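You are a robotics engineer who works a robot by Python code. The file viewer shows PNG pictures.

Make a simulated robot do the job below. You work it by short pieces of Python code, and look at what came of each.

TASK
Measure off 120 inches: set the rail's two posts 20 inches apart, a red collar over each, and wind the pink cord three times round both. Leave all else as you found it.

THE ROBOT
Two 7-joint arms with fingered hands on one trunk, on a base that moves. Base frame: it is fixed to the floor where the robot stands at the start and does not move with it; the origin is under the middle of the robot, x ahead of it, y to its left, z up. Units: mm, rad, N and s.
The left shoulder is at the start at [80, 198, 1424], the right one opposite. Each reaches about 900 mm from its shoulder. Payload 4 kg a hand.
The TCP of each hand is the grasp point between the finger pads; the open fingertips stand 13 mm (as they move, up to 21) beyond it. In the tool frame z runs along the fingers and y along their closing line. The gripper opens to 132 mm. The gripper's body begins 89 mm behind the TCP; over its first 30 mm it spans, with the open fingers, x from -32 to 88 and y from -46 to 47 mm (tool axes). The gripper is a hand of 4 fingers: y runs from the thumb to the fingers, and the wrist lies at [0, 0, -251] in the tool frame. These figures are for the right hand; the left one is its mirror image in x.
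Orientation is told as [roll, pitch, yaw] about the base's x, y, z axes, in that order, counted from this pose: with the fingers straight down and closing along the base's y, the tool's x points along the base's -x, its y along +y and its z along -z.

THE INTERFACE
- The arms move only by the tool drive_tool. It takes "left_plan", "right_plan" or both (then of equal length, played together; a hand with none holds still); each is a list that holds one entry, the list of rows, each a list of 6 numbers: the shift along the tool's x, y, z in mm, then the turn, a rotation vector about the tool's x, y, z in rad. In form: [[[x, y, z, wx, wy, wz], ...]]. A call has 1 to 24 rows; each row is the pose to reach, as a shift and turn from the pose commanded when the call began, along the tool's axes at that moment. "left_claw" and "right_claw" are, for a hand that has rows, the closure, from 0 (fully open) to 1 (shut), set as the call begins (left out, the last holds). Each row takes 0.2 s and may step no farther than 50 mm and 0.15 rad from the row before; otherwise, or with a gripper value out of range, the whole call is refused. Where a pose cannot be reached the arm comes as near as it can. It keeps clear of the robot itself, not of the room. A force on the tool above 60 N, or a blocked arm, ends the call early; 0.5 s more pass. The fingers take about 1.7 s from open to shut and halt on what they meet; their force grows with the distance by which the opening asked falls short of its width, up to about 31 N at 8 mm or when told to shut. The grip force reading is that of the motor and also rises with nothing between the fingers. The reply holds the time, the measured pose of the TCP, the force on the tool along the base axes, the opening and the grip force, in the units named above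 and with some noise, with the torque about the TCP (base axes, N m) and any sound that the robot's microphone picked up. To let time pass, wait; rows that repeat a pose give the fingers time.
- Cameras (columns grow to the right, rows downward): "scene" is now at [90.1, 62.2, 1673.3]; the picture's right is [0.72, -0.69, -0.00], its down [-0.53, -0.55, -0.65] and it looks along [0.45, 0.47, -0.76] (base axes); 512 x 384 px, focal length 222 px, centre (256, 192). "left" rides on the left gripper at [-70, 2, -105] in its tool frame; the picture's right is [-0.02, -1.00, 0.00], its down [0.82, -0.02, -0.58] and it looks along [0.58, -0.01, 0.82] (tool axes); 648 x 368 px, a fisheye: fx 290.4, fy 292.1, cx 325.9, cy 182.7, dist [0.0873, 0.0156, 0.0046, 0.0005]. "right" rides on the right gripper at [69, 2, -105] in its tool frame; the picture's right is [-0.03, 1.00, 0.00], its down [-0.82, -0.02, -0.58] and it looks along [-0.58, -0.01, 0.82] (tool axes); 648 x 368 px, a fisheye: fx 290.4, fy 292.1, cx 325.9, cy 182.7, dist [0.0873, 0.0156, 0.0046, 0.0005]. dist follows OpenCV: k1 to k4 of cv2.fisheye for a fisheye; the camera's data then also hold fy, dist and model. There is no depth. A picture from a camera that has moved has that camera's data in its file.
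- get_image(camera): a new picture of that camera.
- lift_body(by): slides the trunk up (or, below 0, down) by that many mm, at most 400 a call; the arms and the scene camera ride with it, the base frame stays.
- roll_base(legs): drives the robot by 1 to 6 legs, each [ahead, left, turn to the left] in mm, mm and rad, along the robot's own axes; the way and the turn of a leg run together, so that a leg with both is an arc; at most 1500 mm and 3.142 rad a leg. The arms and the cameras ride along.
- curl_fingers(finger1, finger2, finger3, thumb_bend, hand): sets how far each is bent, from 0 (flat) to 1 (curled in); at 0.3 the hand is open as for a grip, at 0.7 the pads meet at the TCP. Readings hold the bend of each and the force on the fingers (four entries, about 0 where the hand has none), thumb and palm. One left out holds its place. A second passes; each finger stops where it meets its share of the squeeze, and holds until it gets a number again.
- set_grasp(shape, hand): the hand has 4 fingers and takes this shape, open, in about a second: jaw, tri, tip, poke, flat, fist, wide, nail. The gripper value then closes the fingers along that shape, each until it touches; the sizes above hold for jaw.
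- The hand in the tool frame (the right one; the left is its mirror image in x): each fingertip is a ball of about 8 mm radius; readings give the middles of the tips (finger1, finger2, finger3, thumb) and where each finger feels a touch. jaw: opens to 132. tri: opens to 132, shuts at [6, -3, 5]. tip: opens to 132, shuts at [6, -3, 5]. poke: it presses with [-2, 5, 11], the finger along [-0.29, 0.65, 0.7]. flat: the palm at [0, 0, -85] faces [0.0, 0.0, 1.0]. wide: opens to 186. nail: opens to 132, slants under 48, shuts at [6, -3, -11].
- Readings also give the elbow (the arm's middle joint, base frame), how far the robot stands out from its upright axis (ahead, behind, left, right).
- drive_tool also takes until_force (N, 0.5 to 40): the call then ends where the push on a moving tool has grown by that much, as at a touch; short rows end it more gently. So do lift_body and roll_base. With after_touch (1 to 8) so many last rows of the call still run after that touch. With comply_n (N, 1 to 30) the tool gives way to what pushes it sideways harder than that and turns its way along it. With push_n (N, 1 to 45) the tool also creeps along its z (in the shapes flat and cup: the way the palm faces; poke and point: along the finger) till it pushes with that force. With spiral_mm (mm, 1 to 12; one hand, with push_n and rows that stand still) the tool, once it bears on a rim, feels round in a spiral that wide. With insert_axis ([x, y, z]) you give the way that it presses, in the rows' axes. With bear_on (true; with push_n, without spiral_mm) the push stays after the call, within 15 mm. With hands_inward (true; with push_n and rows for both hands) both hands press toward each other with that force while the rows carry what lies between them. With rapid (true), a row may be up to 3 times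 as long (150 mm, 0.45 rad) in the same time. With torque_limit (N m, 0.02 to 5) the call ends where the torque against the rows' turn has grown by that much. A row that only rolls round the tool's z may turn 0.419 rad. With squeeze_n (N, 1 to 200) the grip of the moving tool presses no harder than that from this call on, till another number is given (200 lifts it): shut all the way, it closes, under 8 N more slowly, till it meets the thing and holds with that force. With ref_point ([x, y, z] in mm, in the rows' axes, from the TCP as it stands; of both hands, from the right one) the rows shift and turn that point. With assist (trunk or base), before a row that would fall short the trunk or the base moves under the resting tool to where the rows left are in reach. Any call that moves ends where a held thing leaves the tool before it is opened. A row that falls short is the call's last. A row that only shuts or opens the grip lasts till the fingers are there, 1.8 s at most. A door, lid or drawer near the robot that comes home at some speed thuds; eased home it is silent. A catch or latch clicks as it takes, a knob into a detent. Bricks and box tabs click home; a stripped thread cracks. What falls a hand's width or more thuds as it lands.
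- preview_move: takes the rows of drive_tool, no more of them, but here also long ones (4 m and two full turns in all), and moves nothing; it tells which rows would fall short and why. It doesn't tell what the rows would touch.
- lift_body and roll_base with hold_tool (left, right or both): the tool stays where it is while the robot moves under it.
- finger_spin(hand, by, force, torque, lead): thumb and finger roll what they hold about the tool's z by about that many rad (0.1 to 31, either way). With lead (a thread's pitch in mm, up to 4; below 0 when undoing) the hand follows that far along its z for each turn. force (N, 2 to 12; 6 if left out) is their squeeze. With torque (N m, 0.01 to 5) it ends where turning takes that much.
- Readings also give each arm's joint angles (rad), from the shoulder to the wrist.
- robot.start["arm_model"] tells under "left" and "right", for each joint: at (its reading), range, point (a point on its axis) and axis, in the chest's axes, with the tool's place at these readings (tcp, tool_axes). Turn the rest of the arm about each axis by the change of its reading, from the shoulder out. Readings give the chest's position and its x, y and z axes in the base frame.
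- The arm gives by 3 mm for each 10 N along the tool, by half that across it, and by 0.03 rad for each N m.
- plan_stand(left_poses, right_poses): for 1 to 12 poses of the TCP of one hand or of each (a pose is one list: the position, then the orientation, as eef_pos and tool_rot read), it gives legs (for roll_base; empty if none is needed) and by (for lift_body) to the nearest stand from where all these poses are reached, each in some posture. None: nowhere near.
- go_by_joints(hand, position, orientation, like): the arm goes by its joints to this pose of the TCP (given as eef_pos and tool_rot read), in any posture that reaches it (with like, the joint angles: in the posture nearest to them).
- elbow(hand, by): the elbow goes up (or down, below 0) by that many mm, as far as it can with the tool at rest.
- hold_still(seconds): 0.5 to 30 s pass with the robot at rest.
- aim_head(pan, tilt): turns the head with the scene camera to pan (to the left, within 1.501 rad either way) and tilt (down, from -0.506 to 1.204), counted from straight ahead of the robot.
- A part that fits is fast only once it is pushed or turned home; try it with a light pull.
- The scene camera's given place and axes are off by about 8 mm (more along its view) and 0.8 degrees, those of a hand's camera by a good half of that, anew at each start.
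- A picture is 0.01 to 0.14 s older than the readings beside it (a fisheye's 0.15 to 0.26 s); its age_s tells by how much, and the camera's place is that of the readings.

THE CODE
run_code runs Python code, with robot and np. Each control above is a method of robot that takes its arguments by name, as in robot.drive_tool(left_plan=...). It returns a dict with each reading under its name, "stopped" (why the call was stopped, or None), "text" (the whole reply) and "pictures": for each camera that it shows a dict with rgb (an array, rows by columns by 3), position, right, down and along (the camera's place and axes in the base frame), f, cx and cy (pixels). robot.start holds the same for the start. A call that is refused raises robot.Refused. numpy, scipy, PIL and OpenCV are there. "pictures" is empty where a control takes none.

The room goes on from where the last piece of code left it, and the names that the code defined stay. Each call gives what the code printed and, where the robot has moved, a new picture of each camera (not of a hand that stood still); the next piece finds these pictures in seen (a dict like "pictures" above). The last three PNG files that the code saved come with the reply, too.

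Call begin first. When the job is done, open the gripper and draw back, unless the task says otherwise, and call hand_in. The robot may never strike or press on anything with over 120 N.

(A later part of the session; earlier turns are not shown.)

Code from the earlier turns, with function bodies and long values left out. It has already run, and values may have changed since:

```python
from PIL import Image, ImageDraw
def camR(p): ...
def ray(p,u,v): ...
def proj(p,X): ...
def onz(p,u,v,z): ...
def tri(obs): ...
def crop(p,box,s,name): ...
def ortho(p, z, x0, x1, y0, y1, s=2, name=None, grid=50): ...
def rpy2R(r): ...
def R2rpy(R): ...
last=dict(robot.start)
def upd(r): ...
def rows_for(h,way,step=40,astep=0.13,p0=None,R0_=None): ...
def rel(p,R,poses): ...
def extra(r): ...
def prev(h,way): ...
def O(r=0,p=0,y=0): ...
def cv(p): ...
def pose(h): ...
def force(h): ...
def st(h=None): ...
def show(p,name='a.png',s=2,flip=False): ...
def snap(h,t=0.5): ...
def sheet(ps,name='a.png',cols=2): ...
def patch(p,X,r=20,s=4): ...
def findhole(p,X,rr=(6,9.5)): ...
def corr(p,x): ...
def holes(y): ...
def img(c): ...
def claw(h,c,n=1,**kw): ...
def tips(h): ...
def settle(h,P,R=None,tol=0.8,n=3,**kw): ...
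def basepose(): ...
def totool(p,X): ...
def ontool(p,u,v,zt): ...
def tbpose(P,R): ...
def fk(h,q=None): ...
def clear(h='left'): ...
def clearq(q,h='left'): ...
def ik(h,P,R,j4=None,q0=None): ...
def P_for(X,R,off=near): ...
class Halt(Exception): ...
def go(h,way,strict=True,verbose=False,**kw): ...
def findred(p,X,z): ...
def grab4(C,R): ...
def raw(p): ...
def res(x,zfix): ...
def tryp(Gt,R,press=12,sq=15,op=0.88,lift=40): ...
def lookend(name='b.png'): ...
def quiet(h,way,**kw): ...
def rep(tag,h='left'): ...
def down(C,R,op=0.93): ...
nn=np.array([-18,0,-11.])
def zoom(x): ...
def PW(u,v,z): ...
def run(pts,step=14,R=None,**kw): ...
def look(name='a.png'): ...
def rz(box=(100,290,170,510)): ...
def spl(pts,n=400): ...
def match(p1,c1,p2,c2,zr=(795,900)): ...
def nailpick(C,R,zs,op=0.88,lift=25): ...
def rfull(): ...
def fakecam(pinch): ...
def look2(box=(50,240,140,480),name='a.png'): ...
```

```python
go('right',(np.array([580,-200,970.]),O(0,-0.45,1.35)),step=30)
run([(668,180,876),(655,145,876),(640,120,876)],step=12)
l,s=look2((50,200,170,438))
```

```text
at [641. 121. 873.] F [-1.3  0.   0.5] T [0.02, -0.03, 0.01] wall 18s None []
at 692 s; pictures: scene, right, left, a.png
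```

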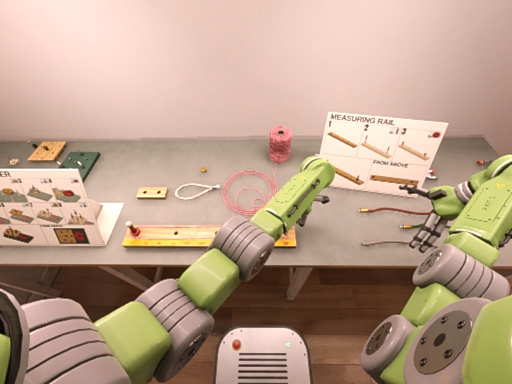

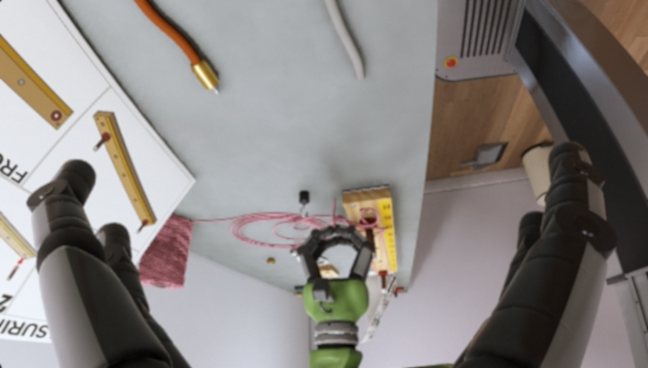

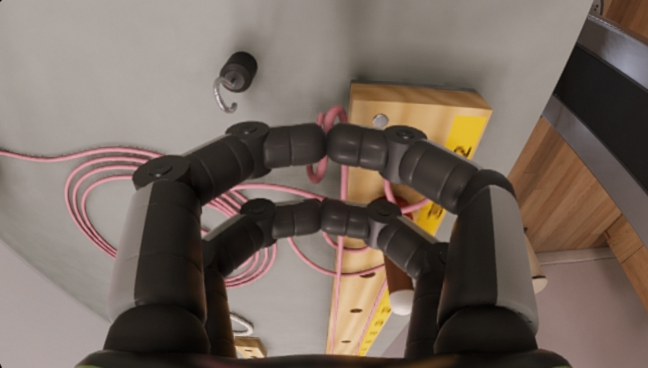

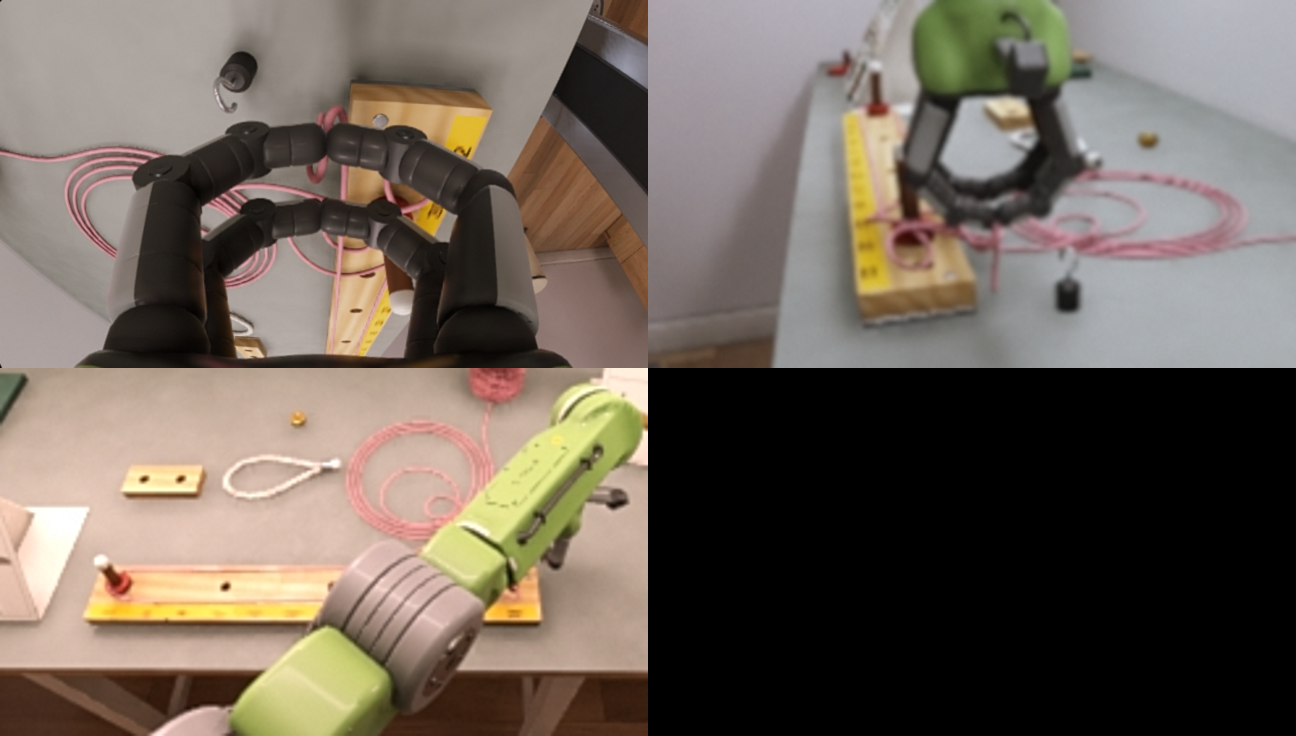

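```python
go('right',(np.array([540,-330,1020.]),O(0,-0.5,1.3)),step=30)
R1=O(0,-0.1,-np.pi/2)
print(prev('left',[(P_for((625,40,865),R1,nn),R1),(P_for((620,-60,835),R1,nn),R1)]))
```

```text
left hand would fall short: row 2 (row 2: the arm is stretched; short by 39.0 mm and 0.0 rad; the last pose is in reach with the trunk moved by -100.0 mm; with assist the robot looks for a place from which the rows are in reach)
left fingertips at the last pose, as now bent (base frame): [[625.0, 52.0, 834.0], [618.0, 88.0, 831.0], [607.0, 86.0, 831.0], [611.0, 49.0, 834.0]]
{'stopped': None, 'text': 'left hand would fall short: row 2 (row 2: the arm is stretched; short by 39.0 mm and 0.0 rad; the last pose is in reach with the trunk moved by -100.0 mm; with assist the robot looks for a place from which the rows are in reach)\nleft fingertips at the last pose, as now bent (base frame): [[625.0, 52.0, 834.0], [618.0, 88.0, 831.0], [607.0, 86.0, 831.0], [611.0, 49.0, 834.0]]', 'left hand would fall short': 'row 2 (row 2: the arm is stretched; short by 39.0 mm and 0.0 rad; the last pose is in reach with the trunk moved by -100.0 mm; with assist the robot looks for a place from which the rows are in reach)', 'left fingertips at the last pose, as now bent (base frame)': [[625.0, 52.0, 834.0], [618.0, 88.0, 831.0], [607.0, 86.0, 831.0], [611.0, 49.0, 834.0]], 'pictures': {}}
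at 694 s; pictures: scene, right
```

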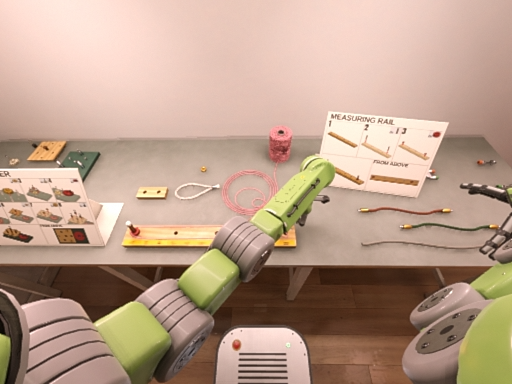

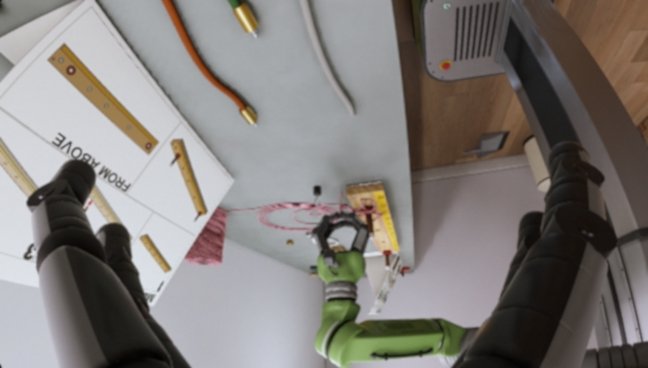

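```python
R2=O(0,-0.42,-np.pi/2)
r=prev('left',[(P_for((625,40,868),R1,nn),R1),(P_for((620,-60,845),R2,nn),R2)])
run([(628,40,868)],step=12,R=R1)
l,s=look2((40,180,190,437))
```

```text
every row is in reach
left fingertips at the last pose, as now bent (base frame): [[625.0, 52.0, 844.0], [619.0, 84.0, 830.0], [608.0, 82.0, 830.0], [611.0, 49.0, 845.0]]
at [625.  38. 867.] F [ 0.5  0.7 -0.6] T [-0.01, 0.01, 0.01] wall 10s None []
at 697 s; pictures: scene, left, a.png
```

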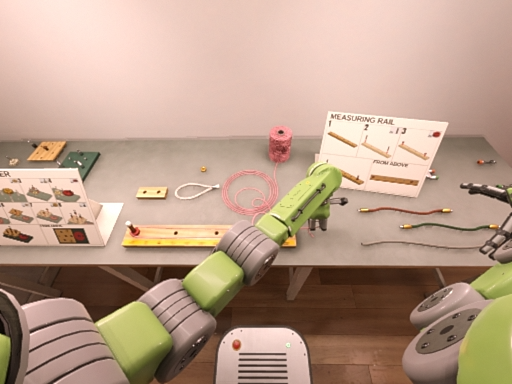

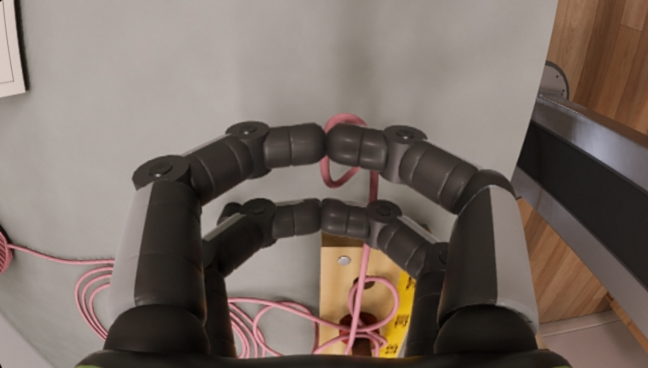

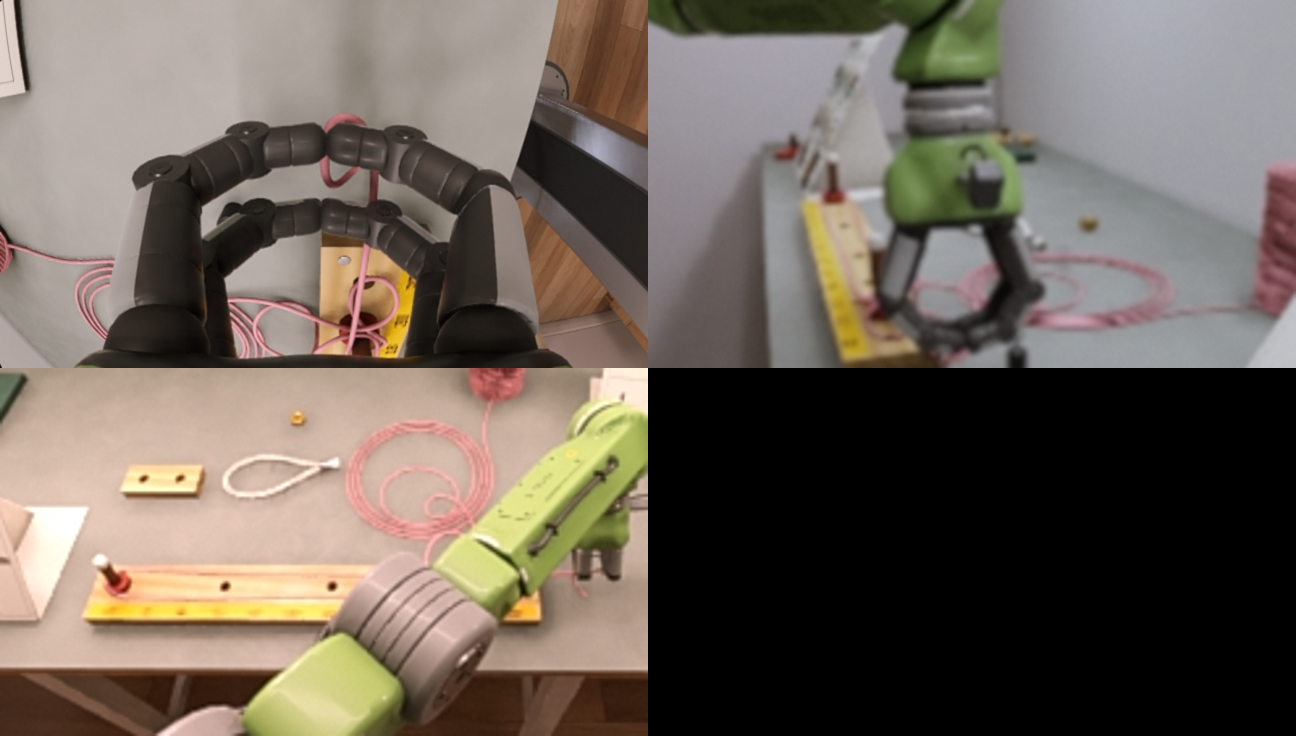

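```python
run([(640,-50,848)],step=10,R=R2)
l,s=look2((70,210,170,417))
show(l,'b.png')
```

```text
at [639. -49. 848.] F [ 0.4  0.3 -0.2] T [-0.01, -0.01, 0.0] wall 14s None []
at 702 s; pictures: scene, left, a.png, b.png
```

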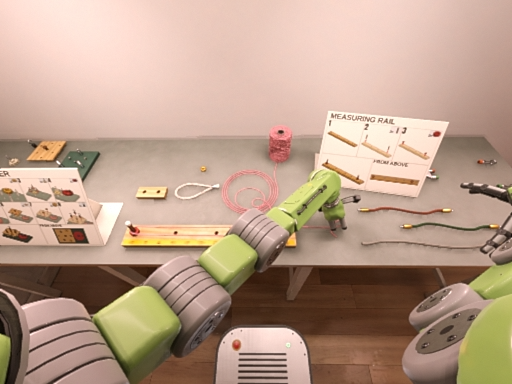

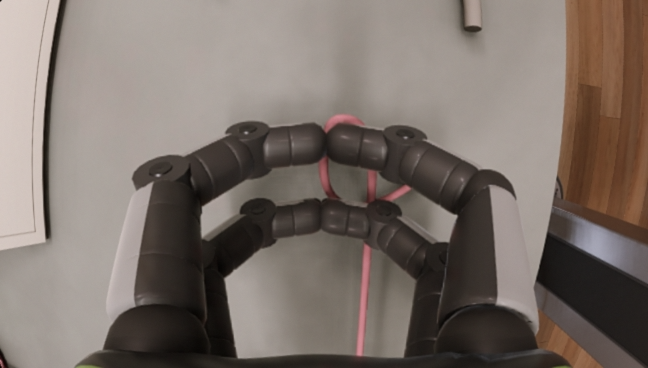

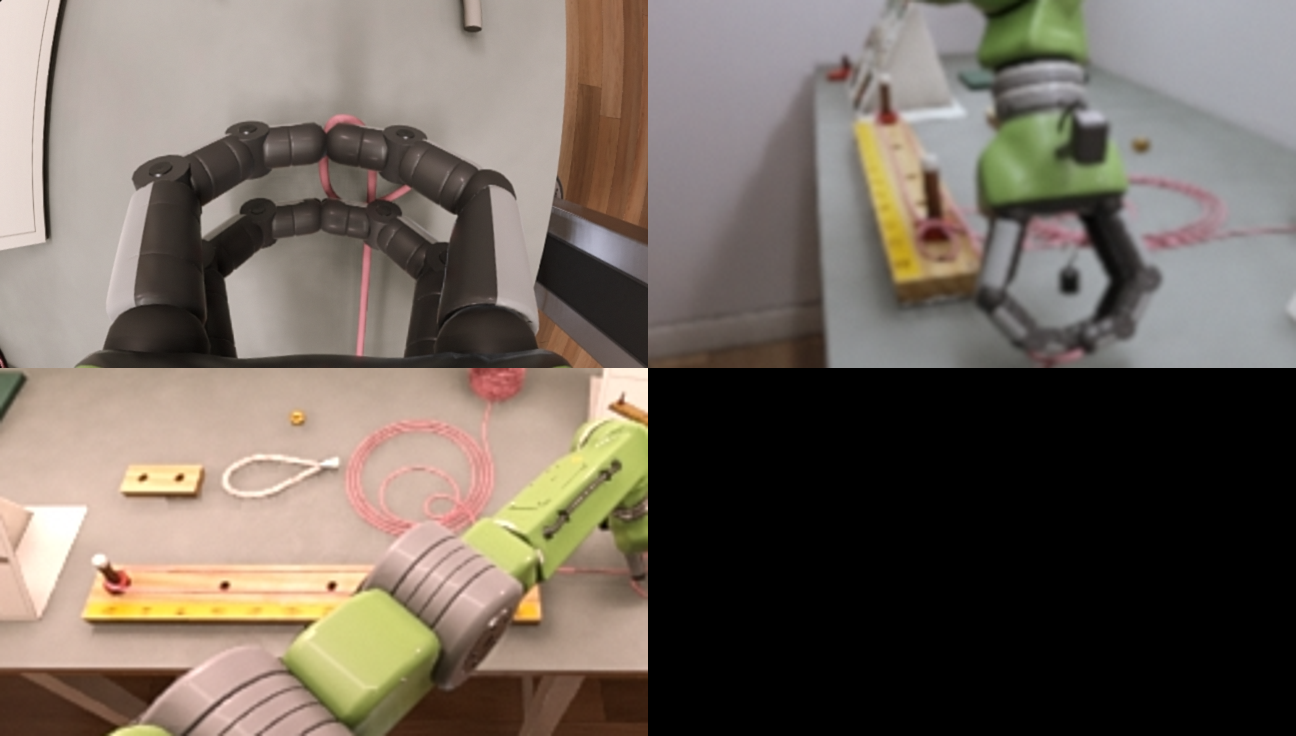

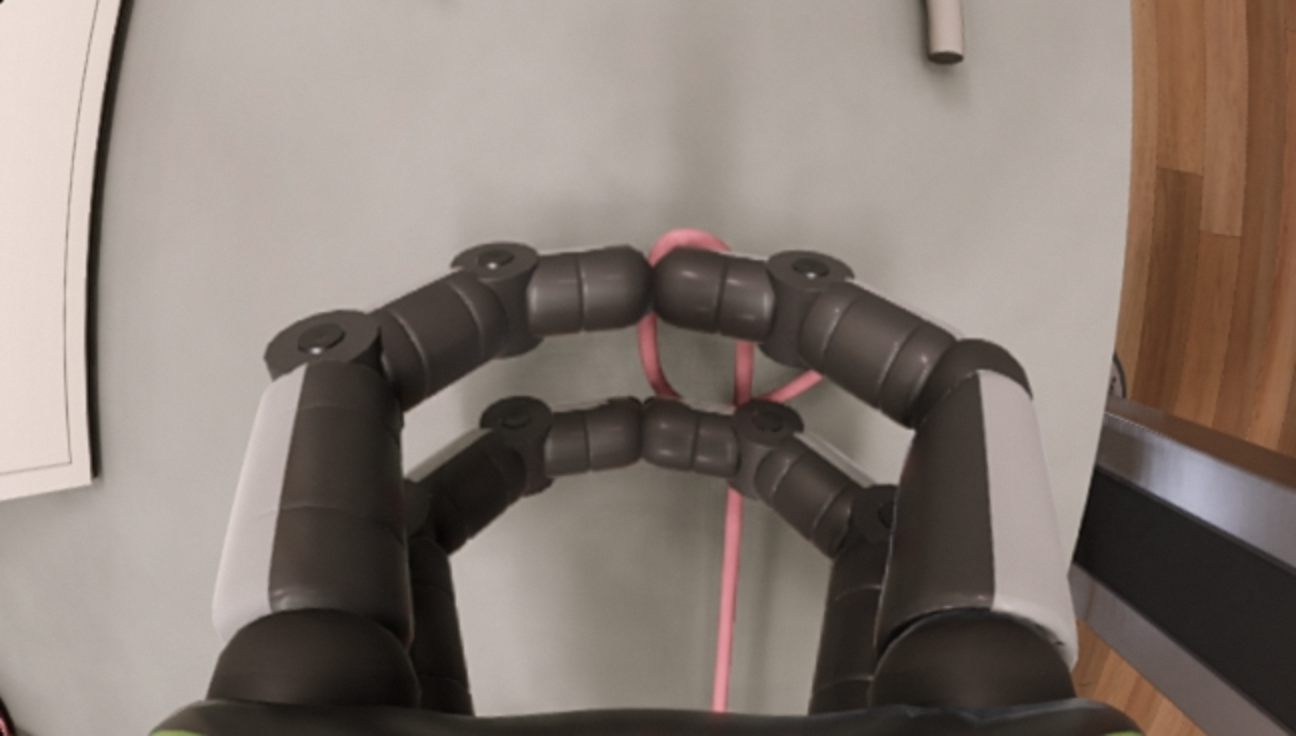

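```python
R3=O(0,-0.25,-np.pi/2)
run([(625,20,835)],step=8,R=R3)
l,s=look2((70,210,170,417))
show(l,'b.png')
```

```text
at [624.  19. 836.] F [-0.8 -0.1  0.1] T [0.02, 0.0, -0.01] wall 33s None []
at 710 s; pictures: scene, left, a.png, b.png
```

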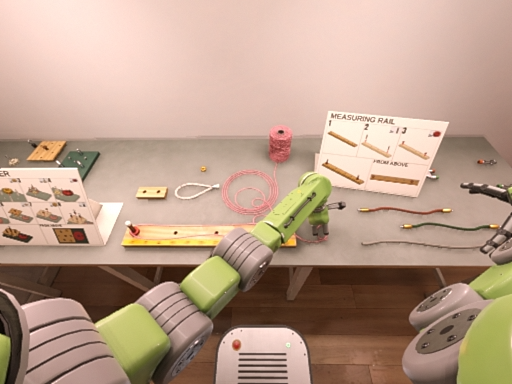

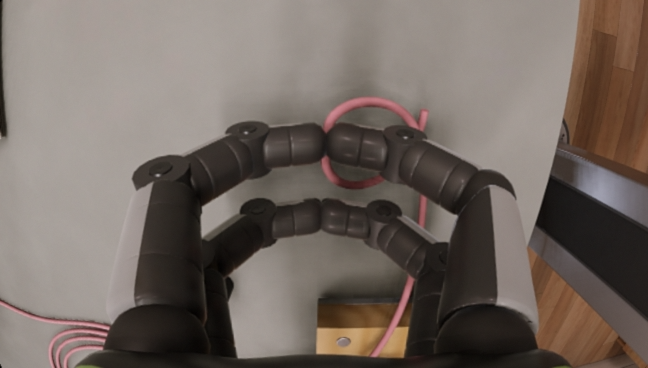

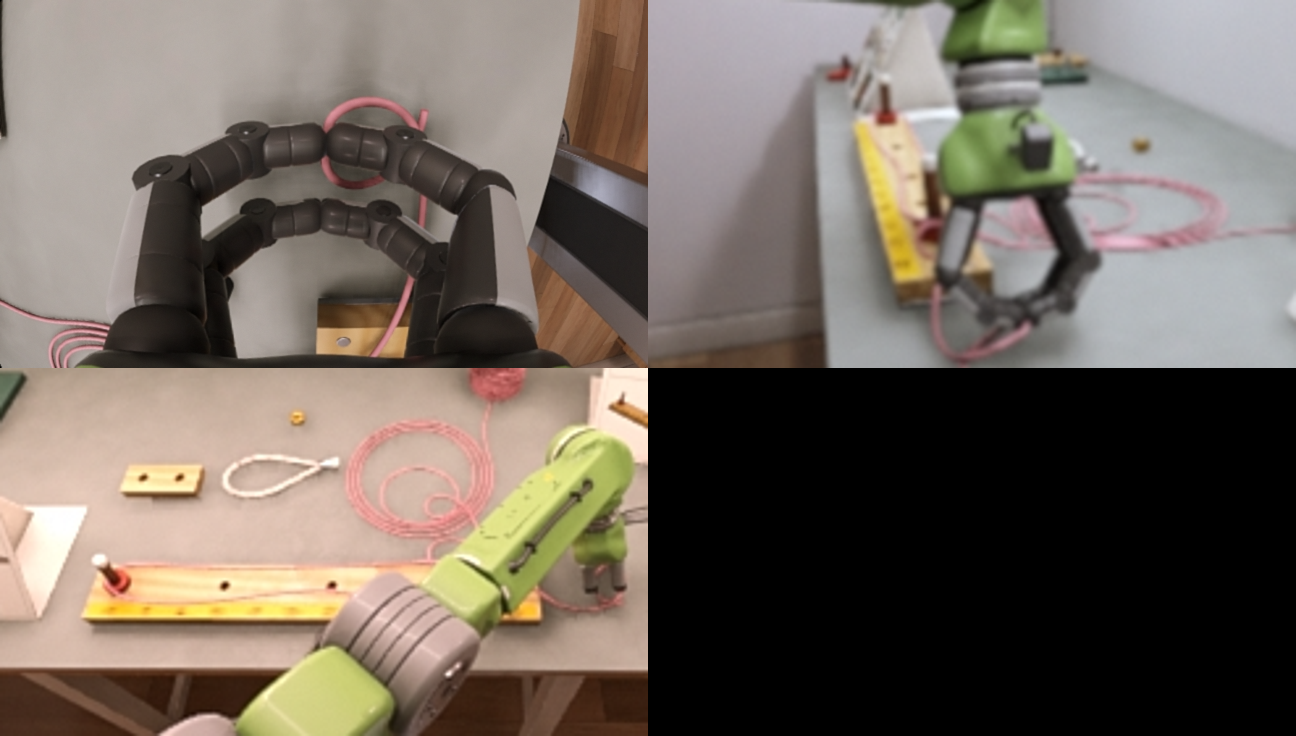

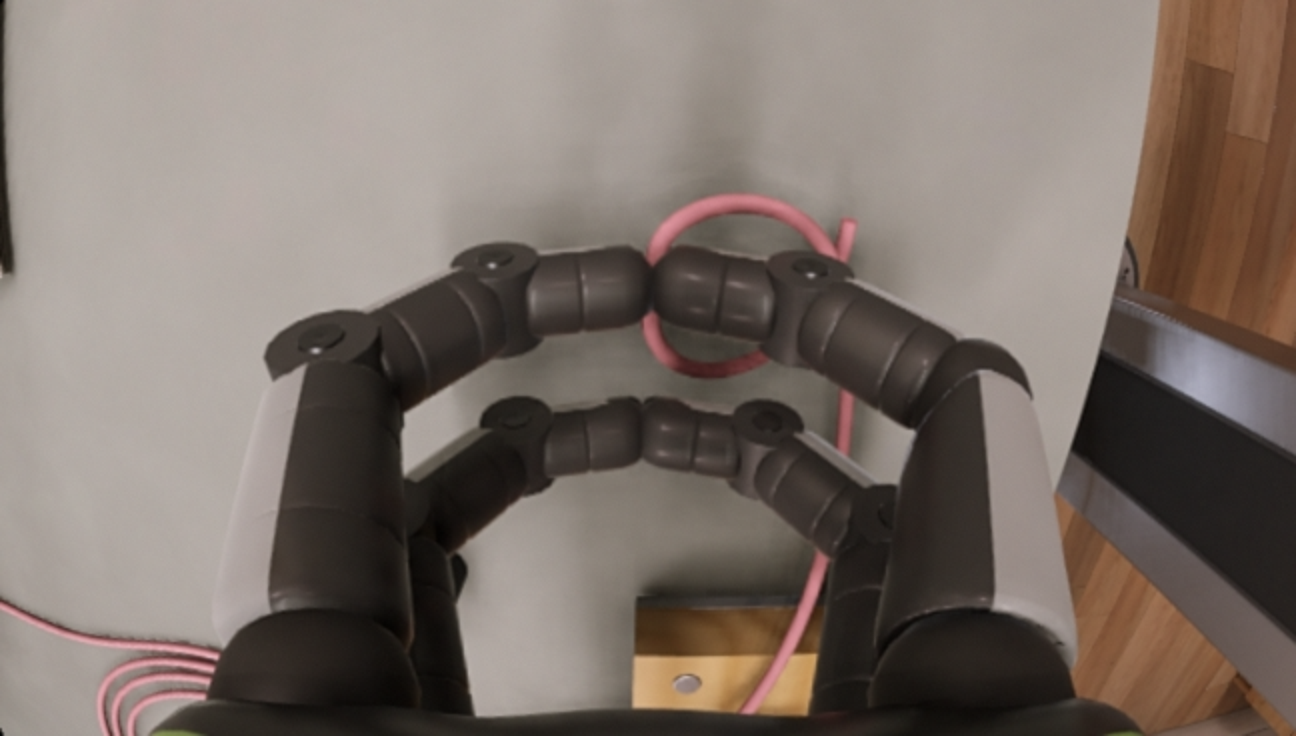

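```python
claw('left',0.75,n=5)
a=snap('left',1.0)
p,R=pose('left')
go('left',(p+[0,0,60],None),step=10)
b=snap('left')
go('left',(np.array([610,120,1000.]),O(0,-0.1,-np.pi/2)),step=25,claw=0.0)
c=snap('left')
sheet([a,b,c]); show(c,'b.png')
```

```text
at 717 s; pictures: scene, left, a.png, b.png
```

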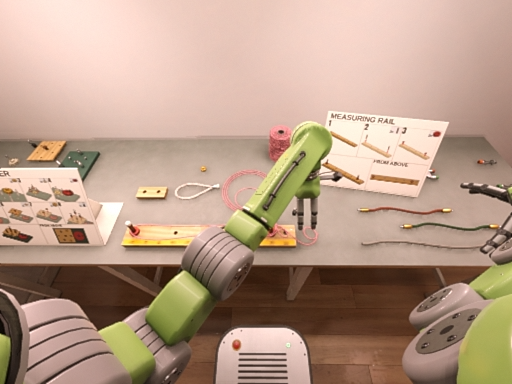

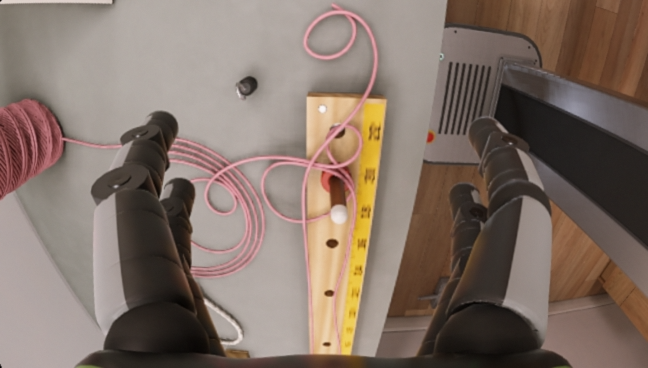

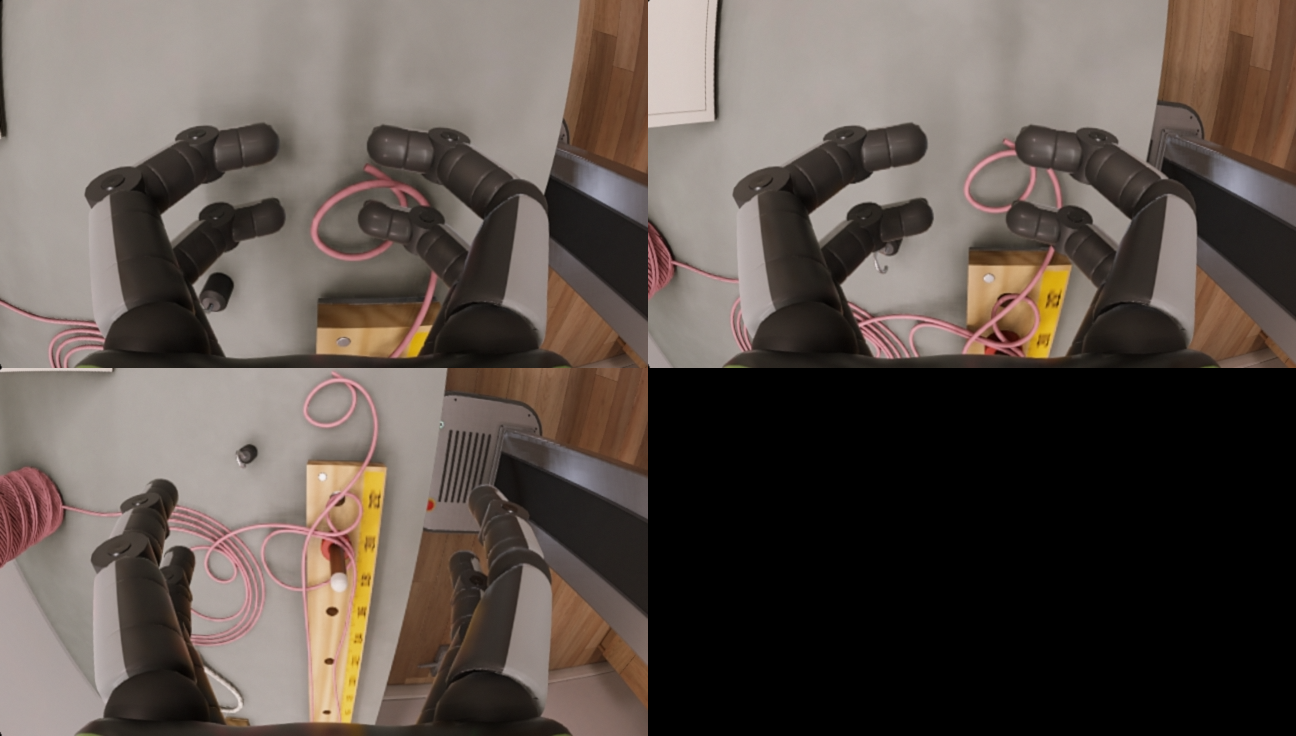

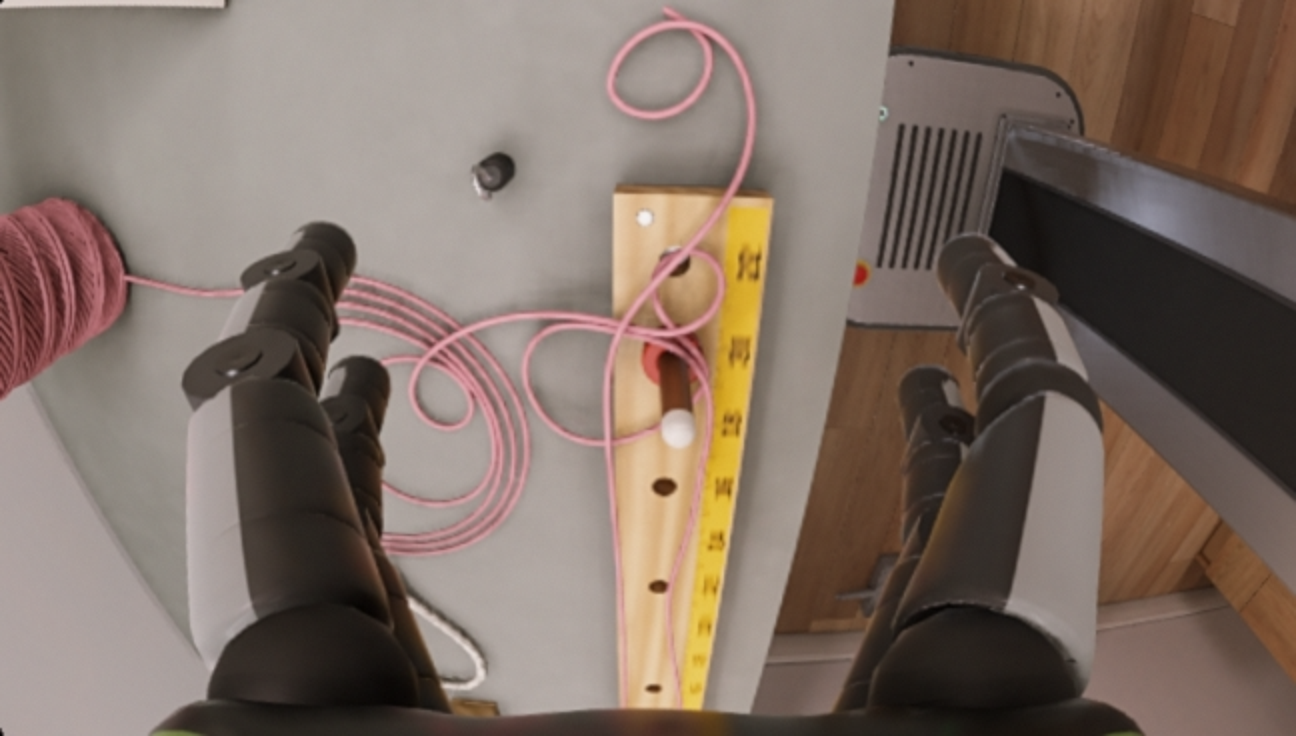

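```python
go('left',(np.array([610,215,950.]),O(0,-0.45,-np.pi/2)),step=25)
a=snap('left')
go('left',(np.array([610,200,945.]),O(0,0.15,-np.pi/2)),step=25)
b=snap('left')
def cr(p,box,name,s=4):
    x0,y0,x1,y1=box
    Image.fromarray(p['rgb'][y0:y1,x0:x1]).resize(((x1-x0)*s,(y1-y0)*s),Image.BICUBIC).save(name)
cr(a,(170,60,480,368),'a.png',3); cr(b,(170,0,480,300),'b.png',3)
```

```text
left T pos [610.  213.2 954.2] rot [-0.002 -0.449 -1.574] F [-0.  -0.1  0.5] w 130.5 gf 0.1 ff [0.0, 0.0, 0.0, 0.0, 0.0, 0.1]
  err 4.6 mm 0.005 rad ["left joints allow a turn about the tool's z of: [4.538, -1.92]", 'stops so far: 2']
at 721 s; pictures: scene, left, a.png, b.png
```

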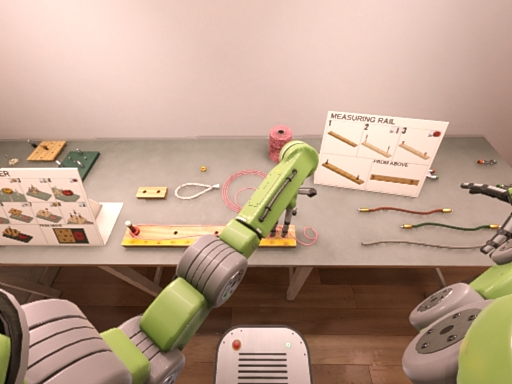

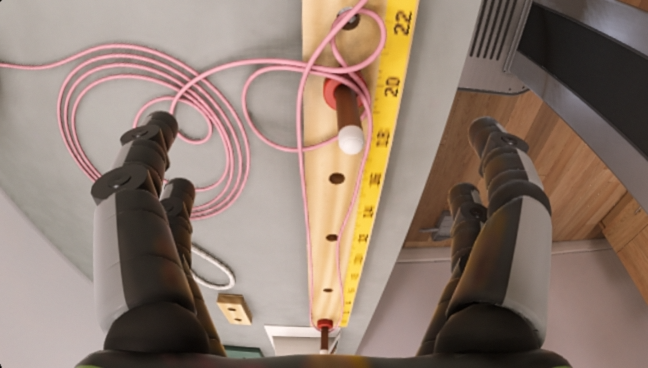

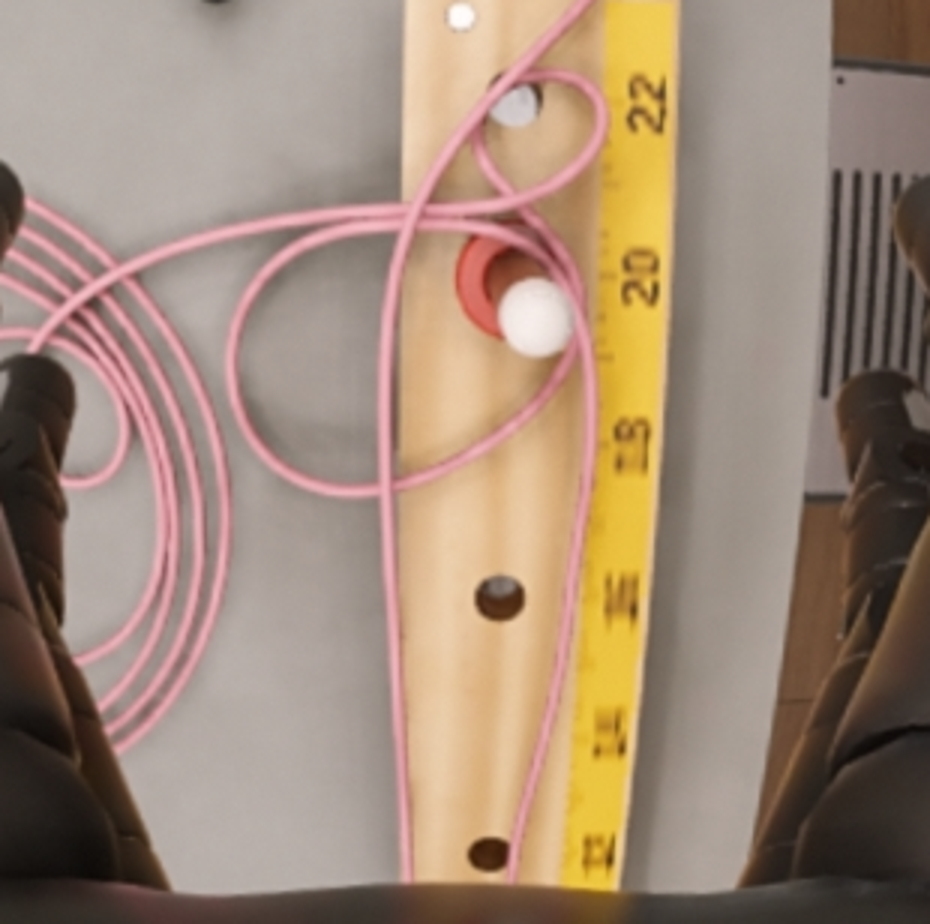

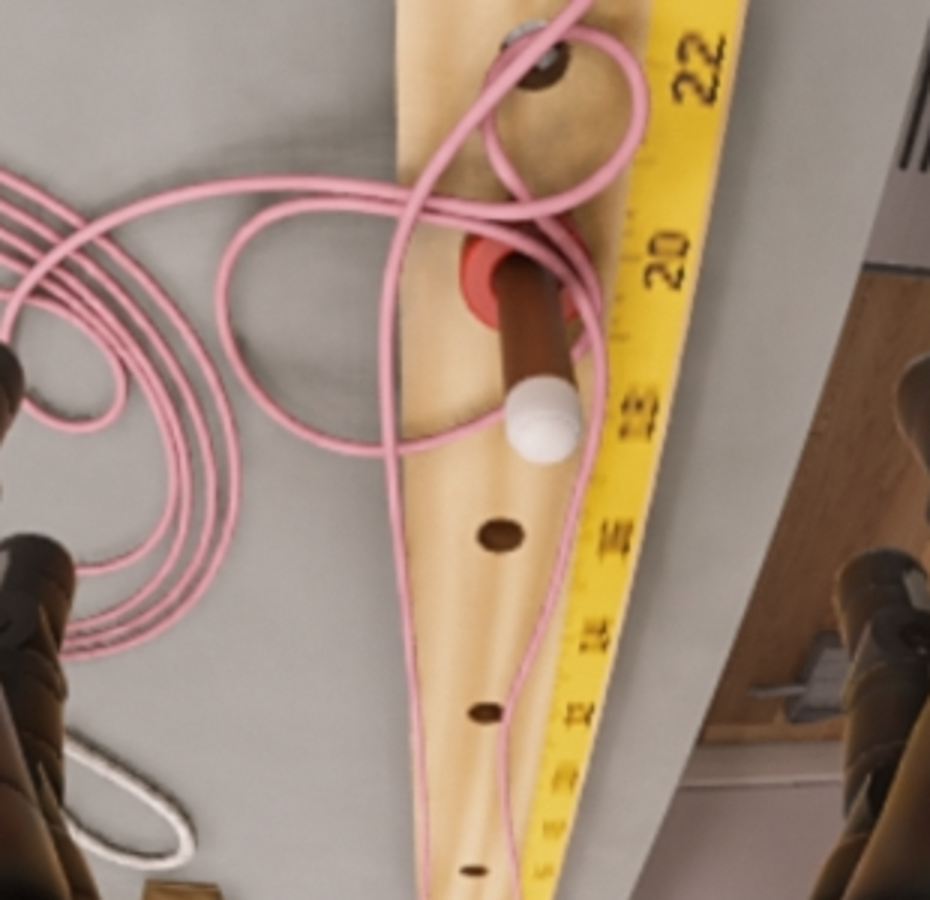

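```python
va,vb=a,b
ortho(va,835,540,700,130,340,s=5,name='a.png',grid=20); ortho(vb,835,540,700,130,340,s=5,name='b.png',grid=20)
print(va['position'],vb['position'])
```

```text
[ 608.332  199.789 1081.859] [ 609.881  112.88  1039.508]
at 721 s; pictures: a.png, b.png
```

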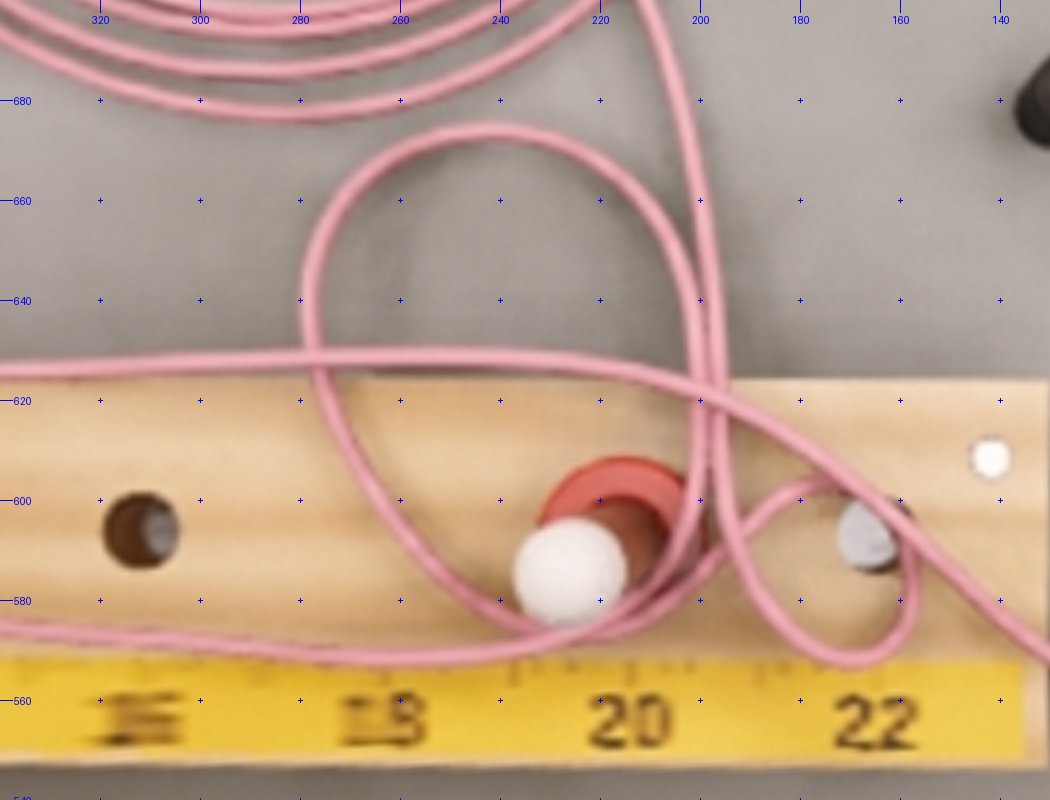

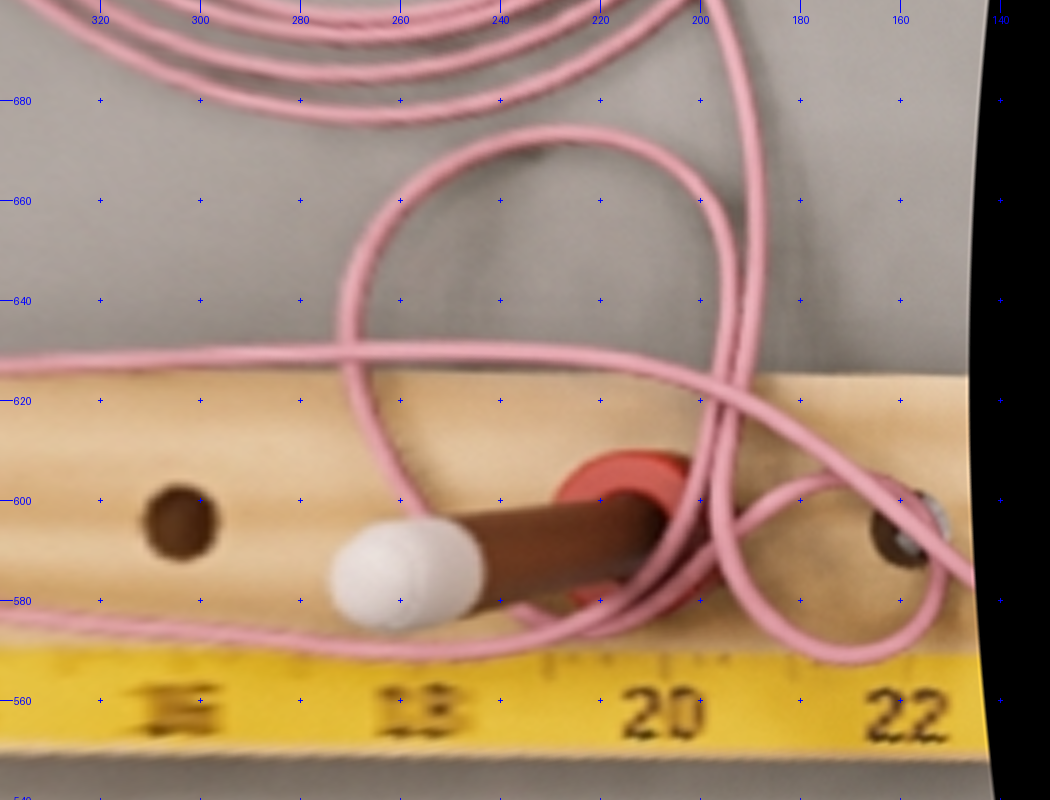

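```python
def aim(p,M,R,z,name='b.png',half=60,s=7,op=15):
    u0,u1,v0,v1=M[0]-half,M[0]+half,M[1]-half*1.3,M[1]+half*1.3
    ortho(p,z,u0,u1,v0,v1,s=s,name=name,grid=10)
    I=Image.open(name); d=ImageDraw.Draw(I)
    ex=R[:2,0]/np.linalg.norm(R[:2,0]); ey=R[:2,1]/np.linalg.norm(R[:2,1])
    sg=1 if p.get('h','left')=='left' else -1
    for k,col in ((0,(0,160,0)),(36*sg,(255,128,0))):
        for sy in (-1,1):
            c=np.array(M[:2])+k*ex+sy*op*ey; x=(v1-c[1])*s; y=(u1-c[0])*s
            d.ellipse([x-8*s,y-8*s,x+8*s,y+8*s],outline=col,width=2)
    x=(v1-M[1])*s; y=(u1-M[0])*s; d.ellipse([x-3,y-3,x+3,y+3],fill=(0,160,0))
    I.save(name)
Rp=O(0,0.12,-np.pi/2-0.44)
M=np.array([598,263.5])
go('left',(P_for((M[0],M[1],935),Rp,nn),Rp),step=20,claw=0.88,squeeze_n=25)
go('left',(P_for((M[0],M[1],872),Rp,nn),Rp),step=8,until_force=4)
print(tips('left').round(1), last['left_grip_width'], last['left_fingertips'])
a=snap('left'); show(a,'a.png'); aim(a,M,Rp,828)
```

```text
[[612.3 256.9 872. ]
 [628.  290.  875.6]
 [598.  302.5 875.5]
 [582.6 269.3 871.3]] 15.8 [[-17.8, 16.0, -11.8], [19.0, 16.2, -11.0], [17.6, -16.3, -11.1], [-19.2, -16.1, -11.3]]
at 726 s; pictures: scene, left, a.png, b.png
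```

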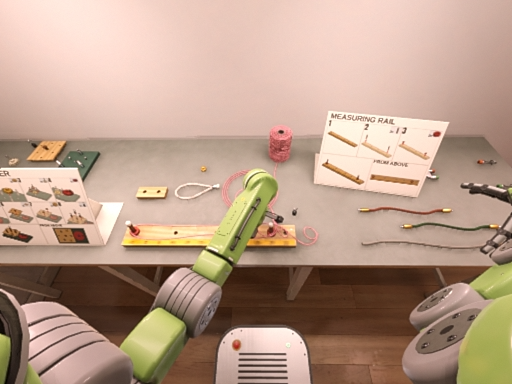

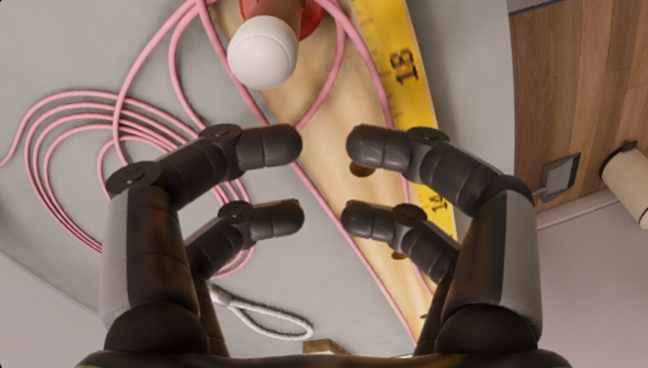

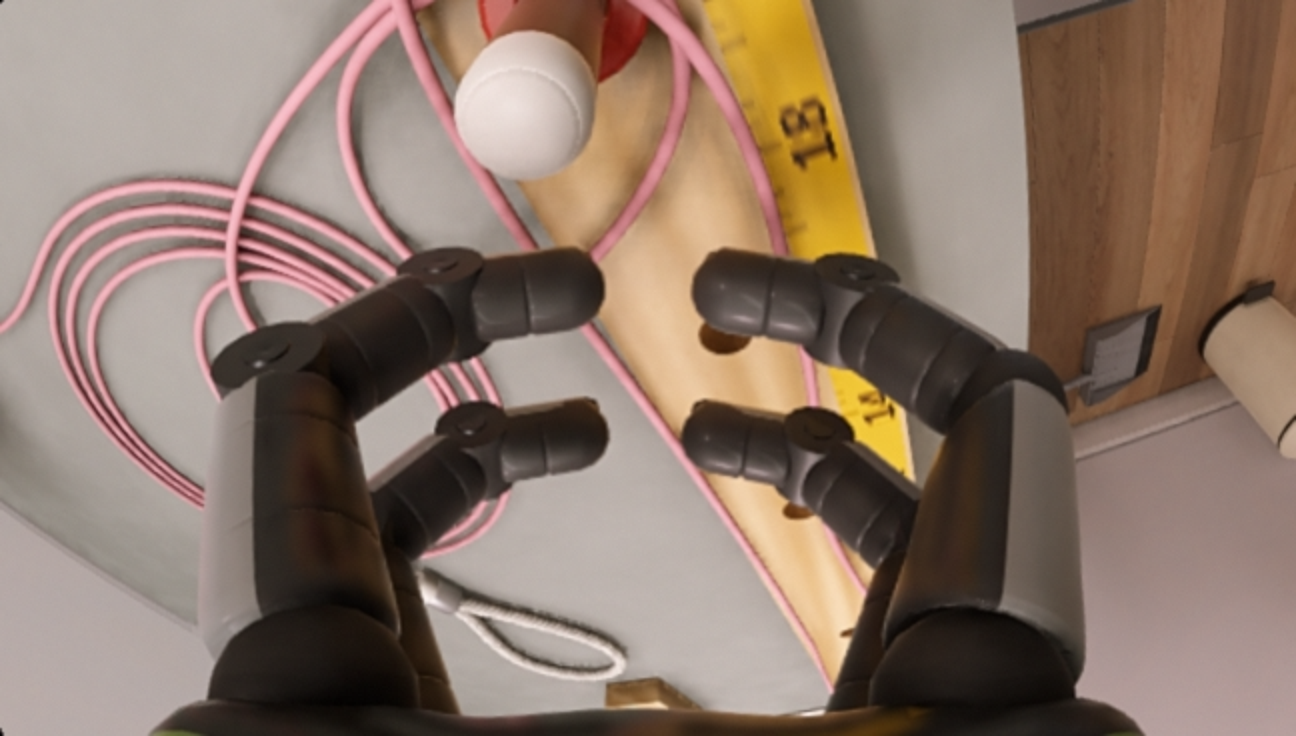

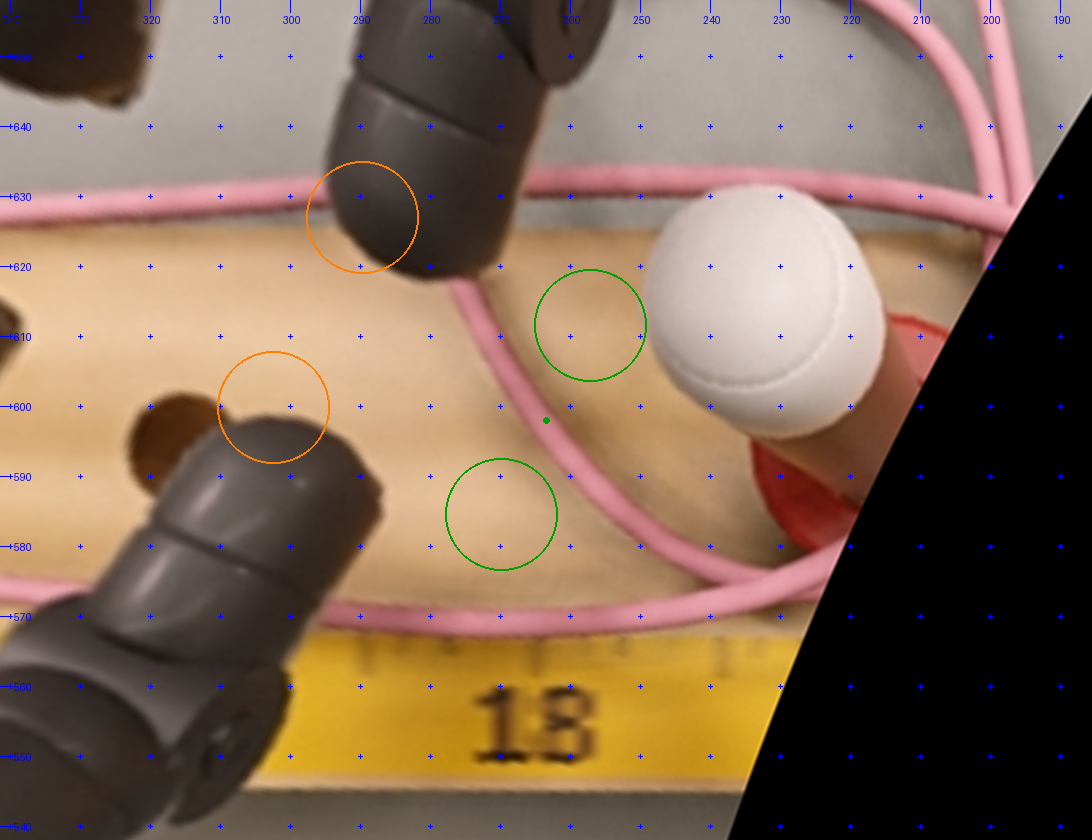

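```python
Rp=O(0,0.13,-np.pi/2-0.37)
M=np.array([594.8,261.5])
go('left',(P_for((M[0],M[1],850),Rp,nn),Rp),step=4,until_force=3); rep('hover')
h=snap('left')
nailpick(M,Rp,826+6,op=0.88,lift=8)
show(h,'b.png')
```

```text
hover tipz [850.7 850.2] y [ 16.  -16.1] F [-0.8  0.1 -0.2] ff [0.1, 0.1, 0.0, 0.0, 0.0, 0.0] gf 0.1 w 15.8
down tipz [836.4 835.8] y [ 16.  -16.1] F [0.4 0.2 0.9] ff [0.0, 0.0, 0.0, 0.0, 0.1, 0.0] gf 0.1 w 15.9
press tipz [836.2 835.4] y [ 16.  -14.6] F [-2.   0.2  4.1] ff [0.1, 0.0, 0.0, 0.0, 1.7, 0.1] gf 0.0 w 15.9
shut tipz [834.7 835.8] y [ 6.  -7.8] F [-0.8  0.8  4.8] ff [1.8, 0.0, 0.0, 0.0, 1.4, 0.0] gf 4.0 w 0.2
up tipz [840.7 841.4] y [ 6.  -7.2] F [-0.2  0.4 -0.6] ff [0.1, 0.0, 0.0, 0.0, 0.1, 0.0] gf 11.1 w 0.2
up tipz [848.6 849.3] y [ 6.  -7.2] F [ 0.4 -0.5  0.3] ff [0.0, 0.0, 0.0, 0.1, 0.1, 0.0] gf 11.2 w 0.2
at 740 s; pictures: scene, left, a.png, b.png
```

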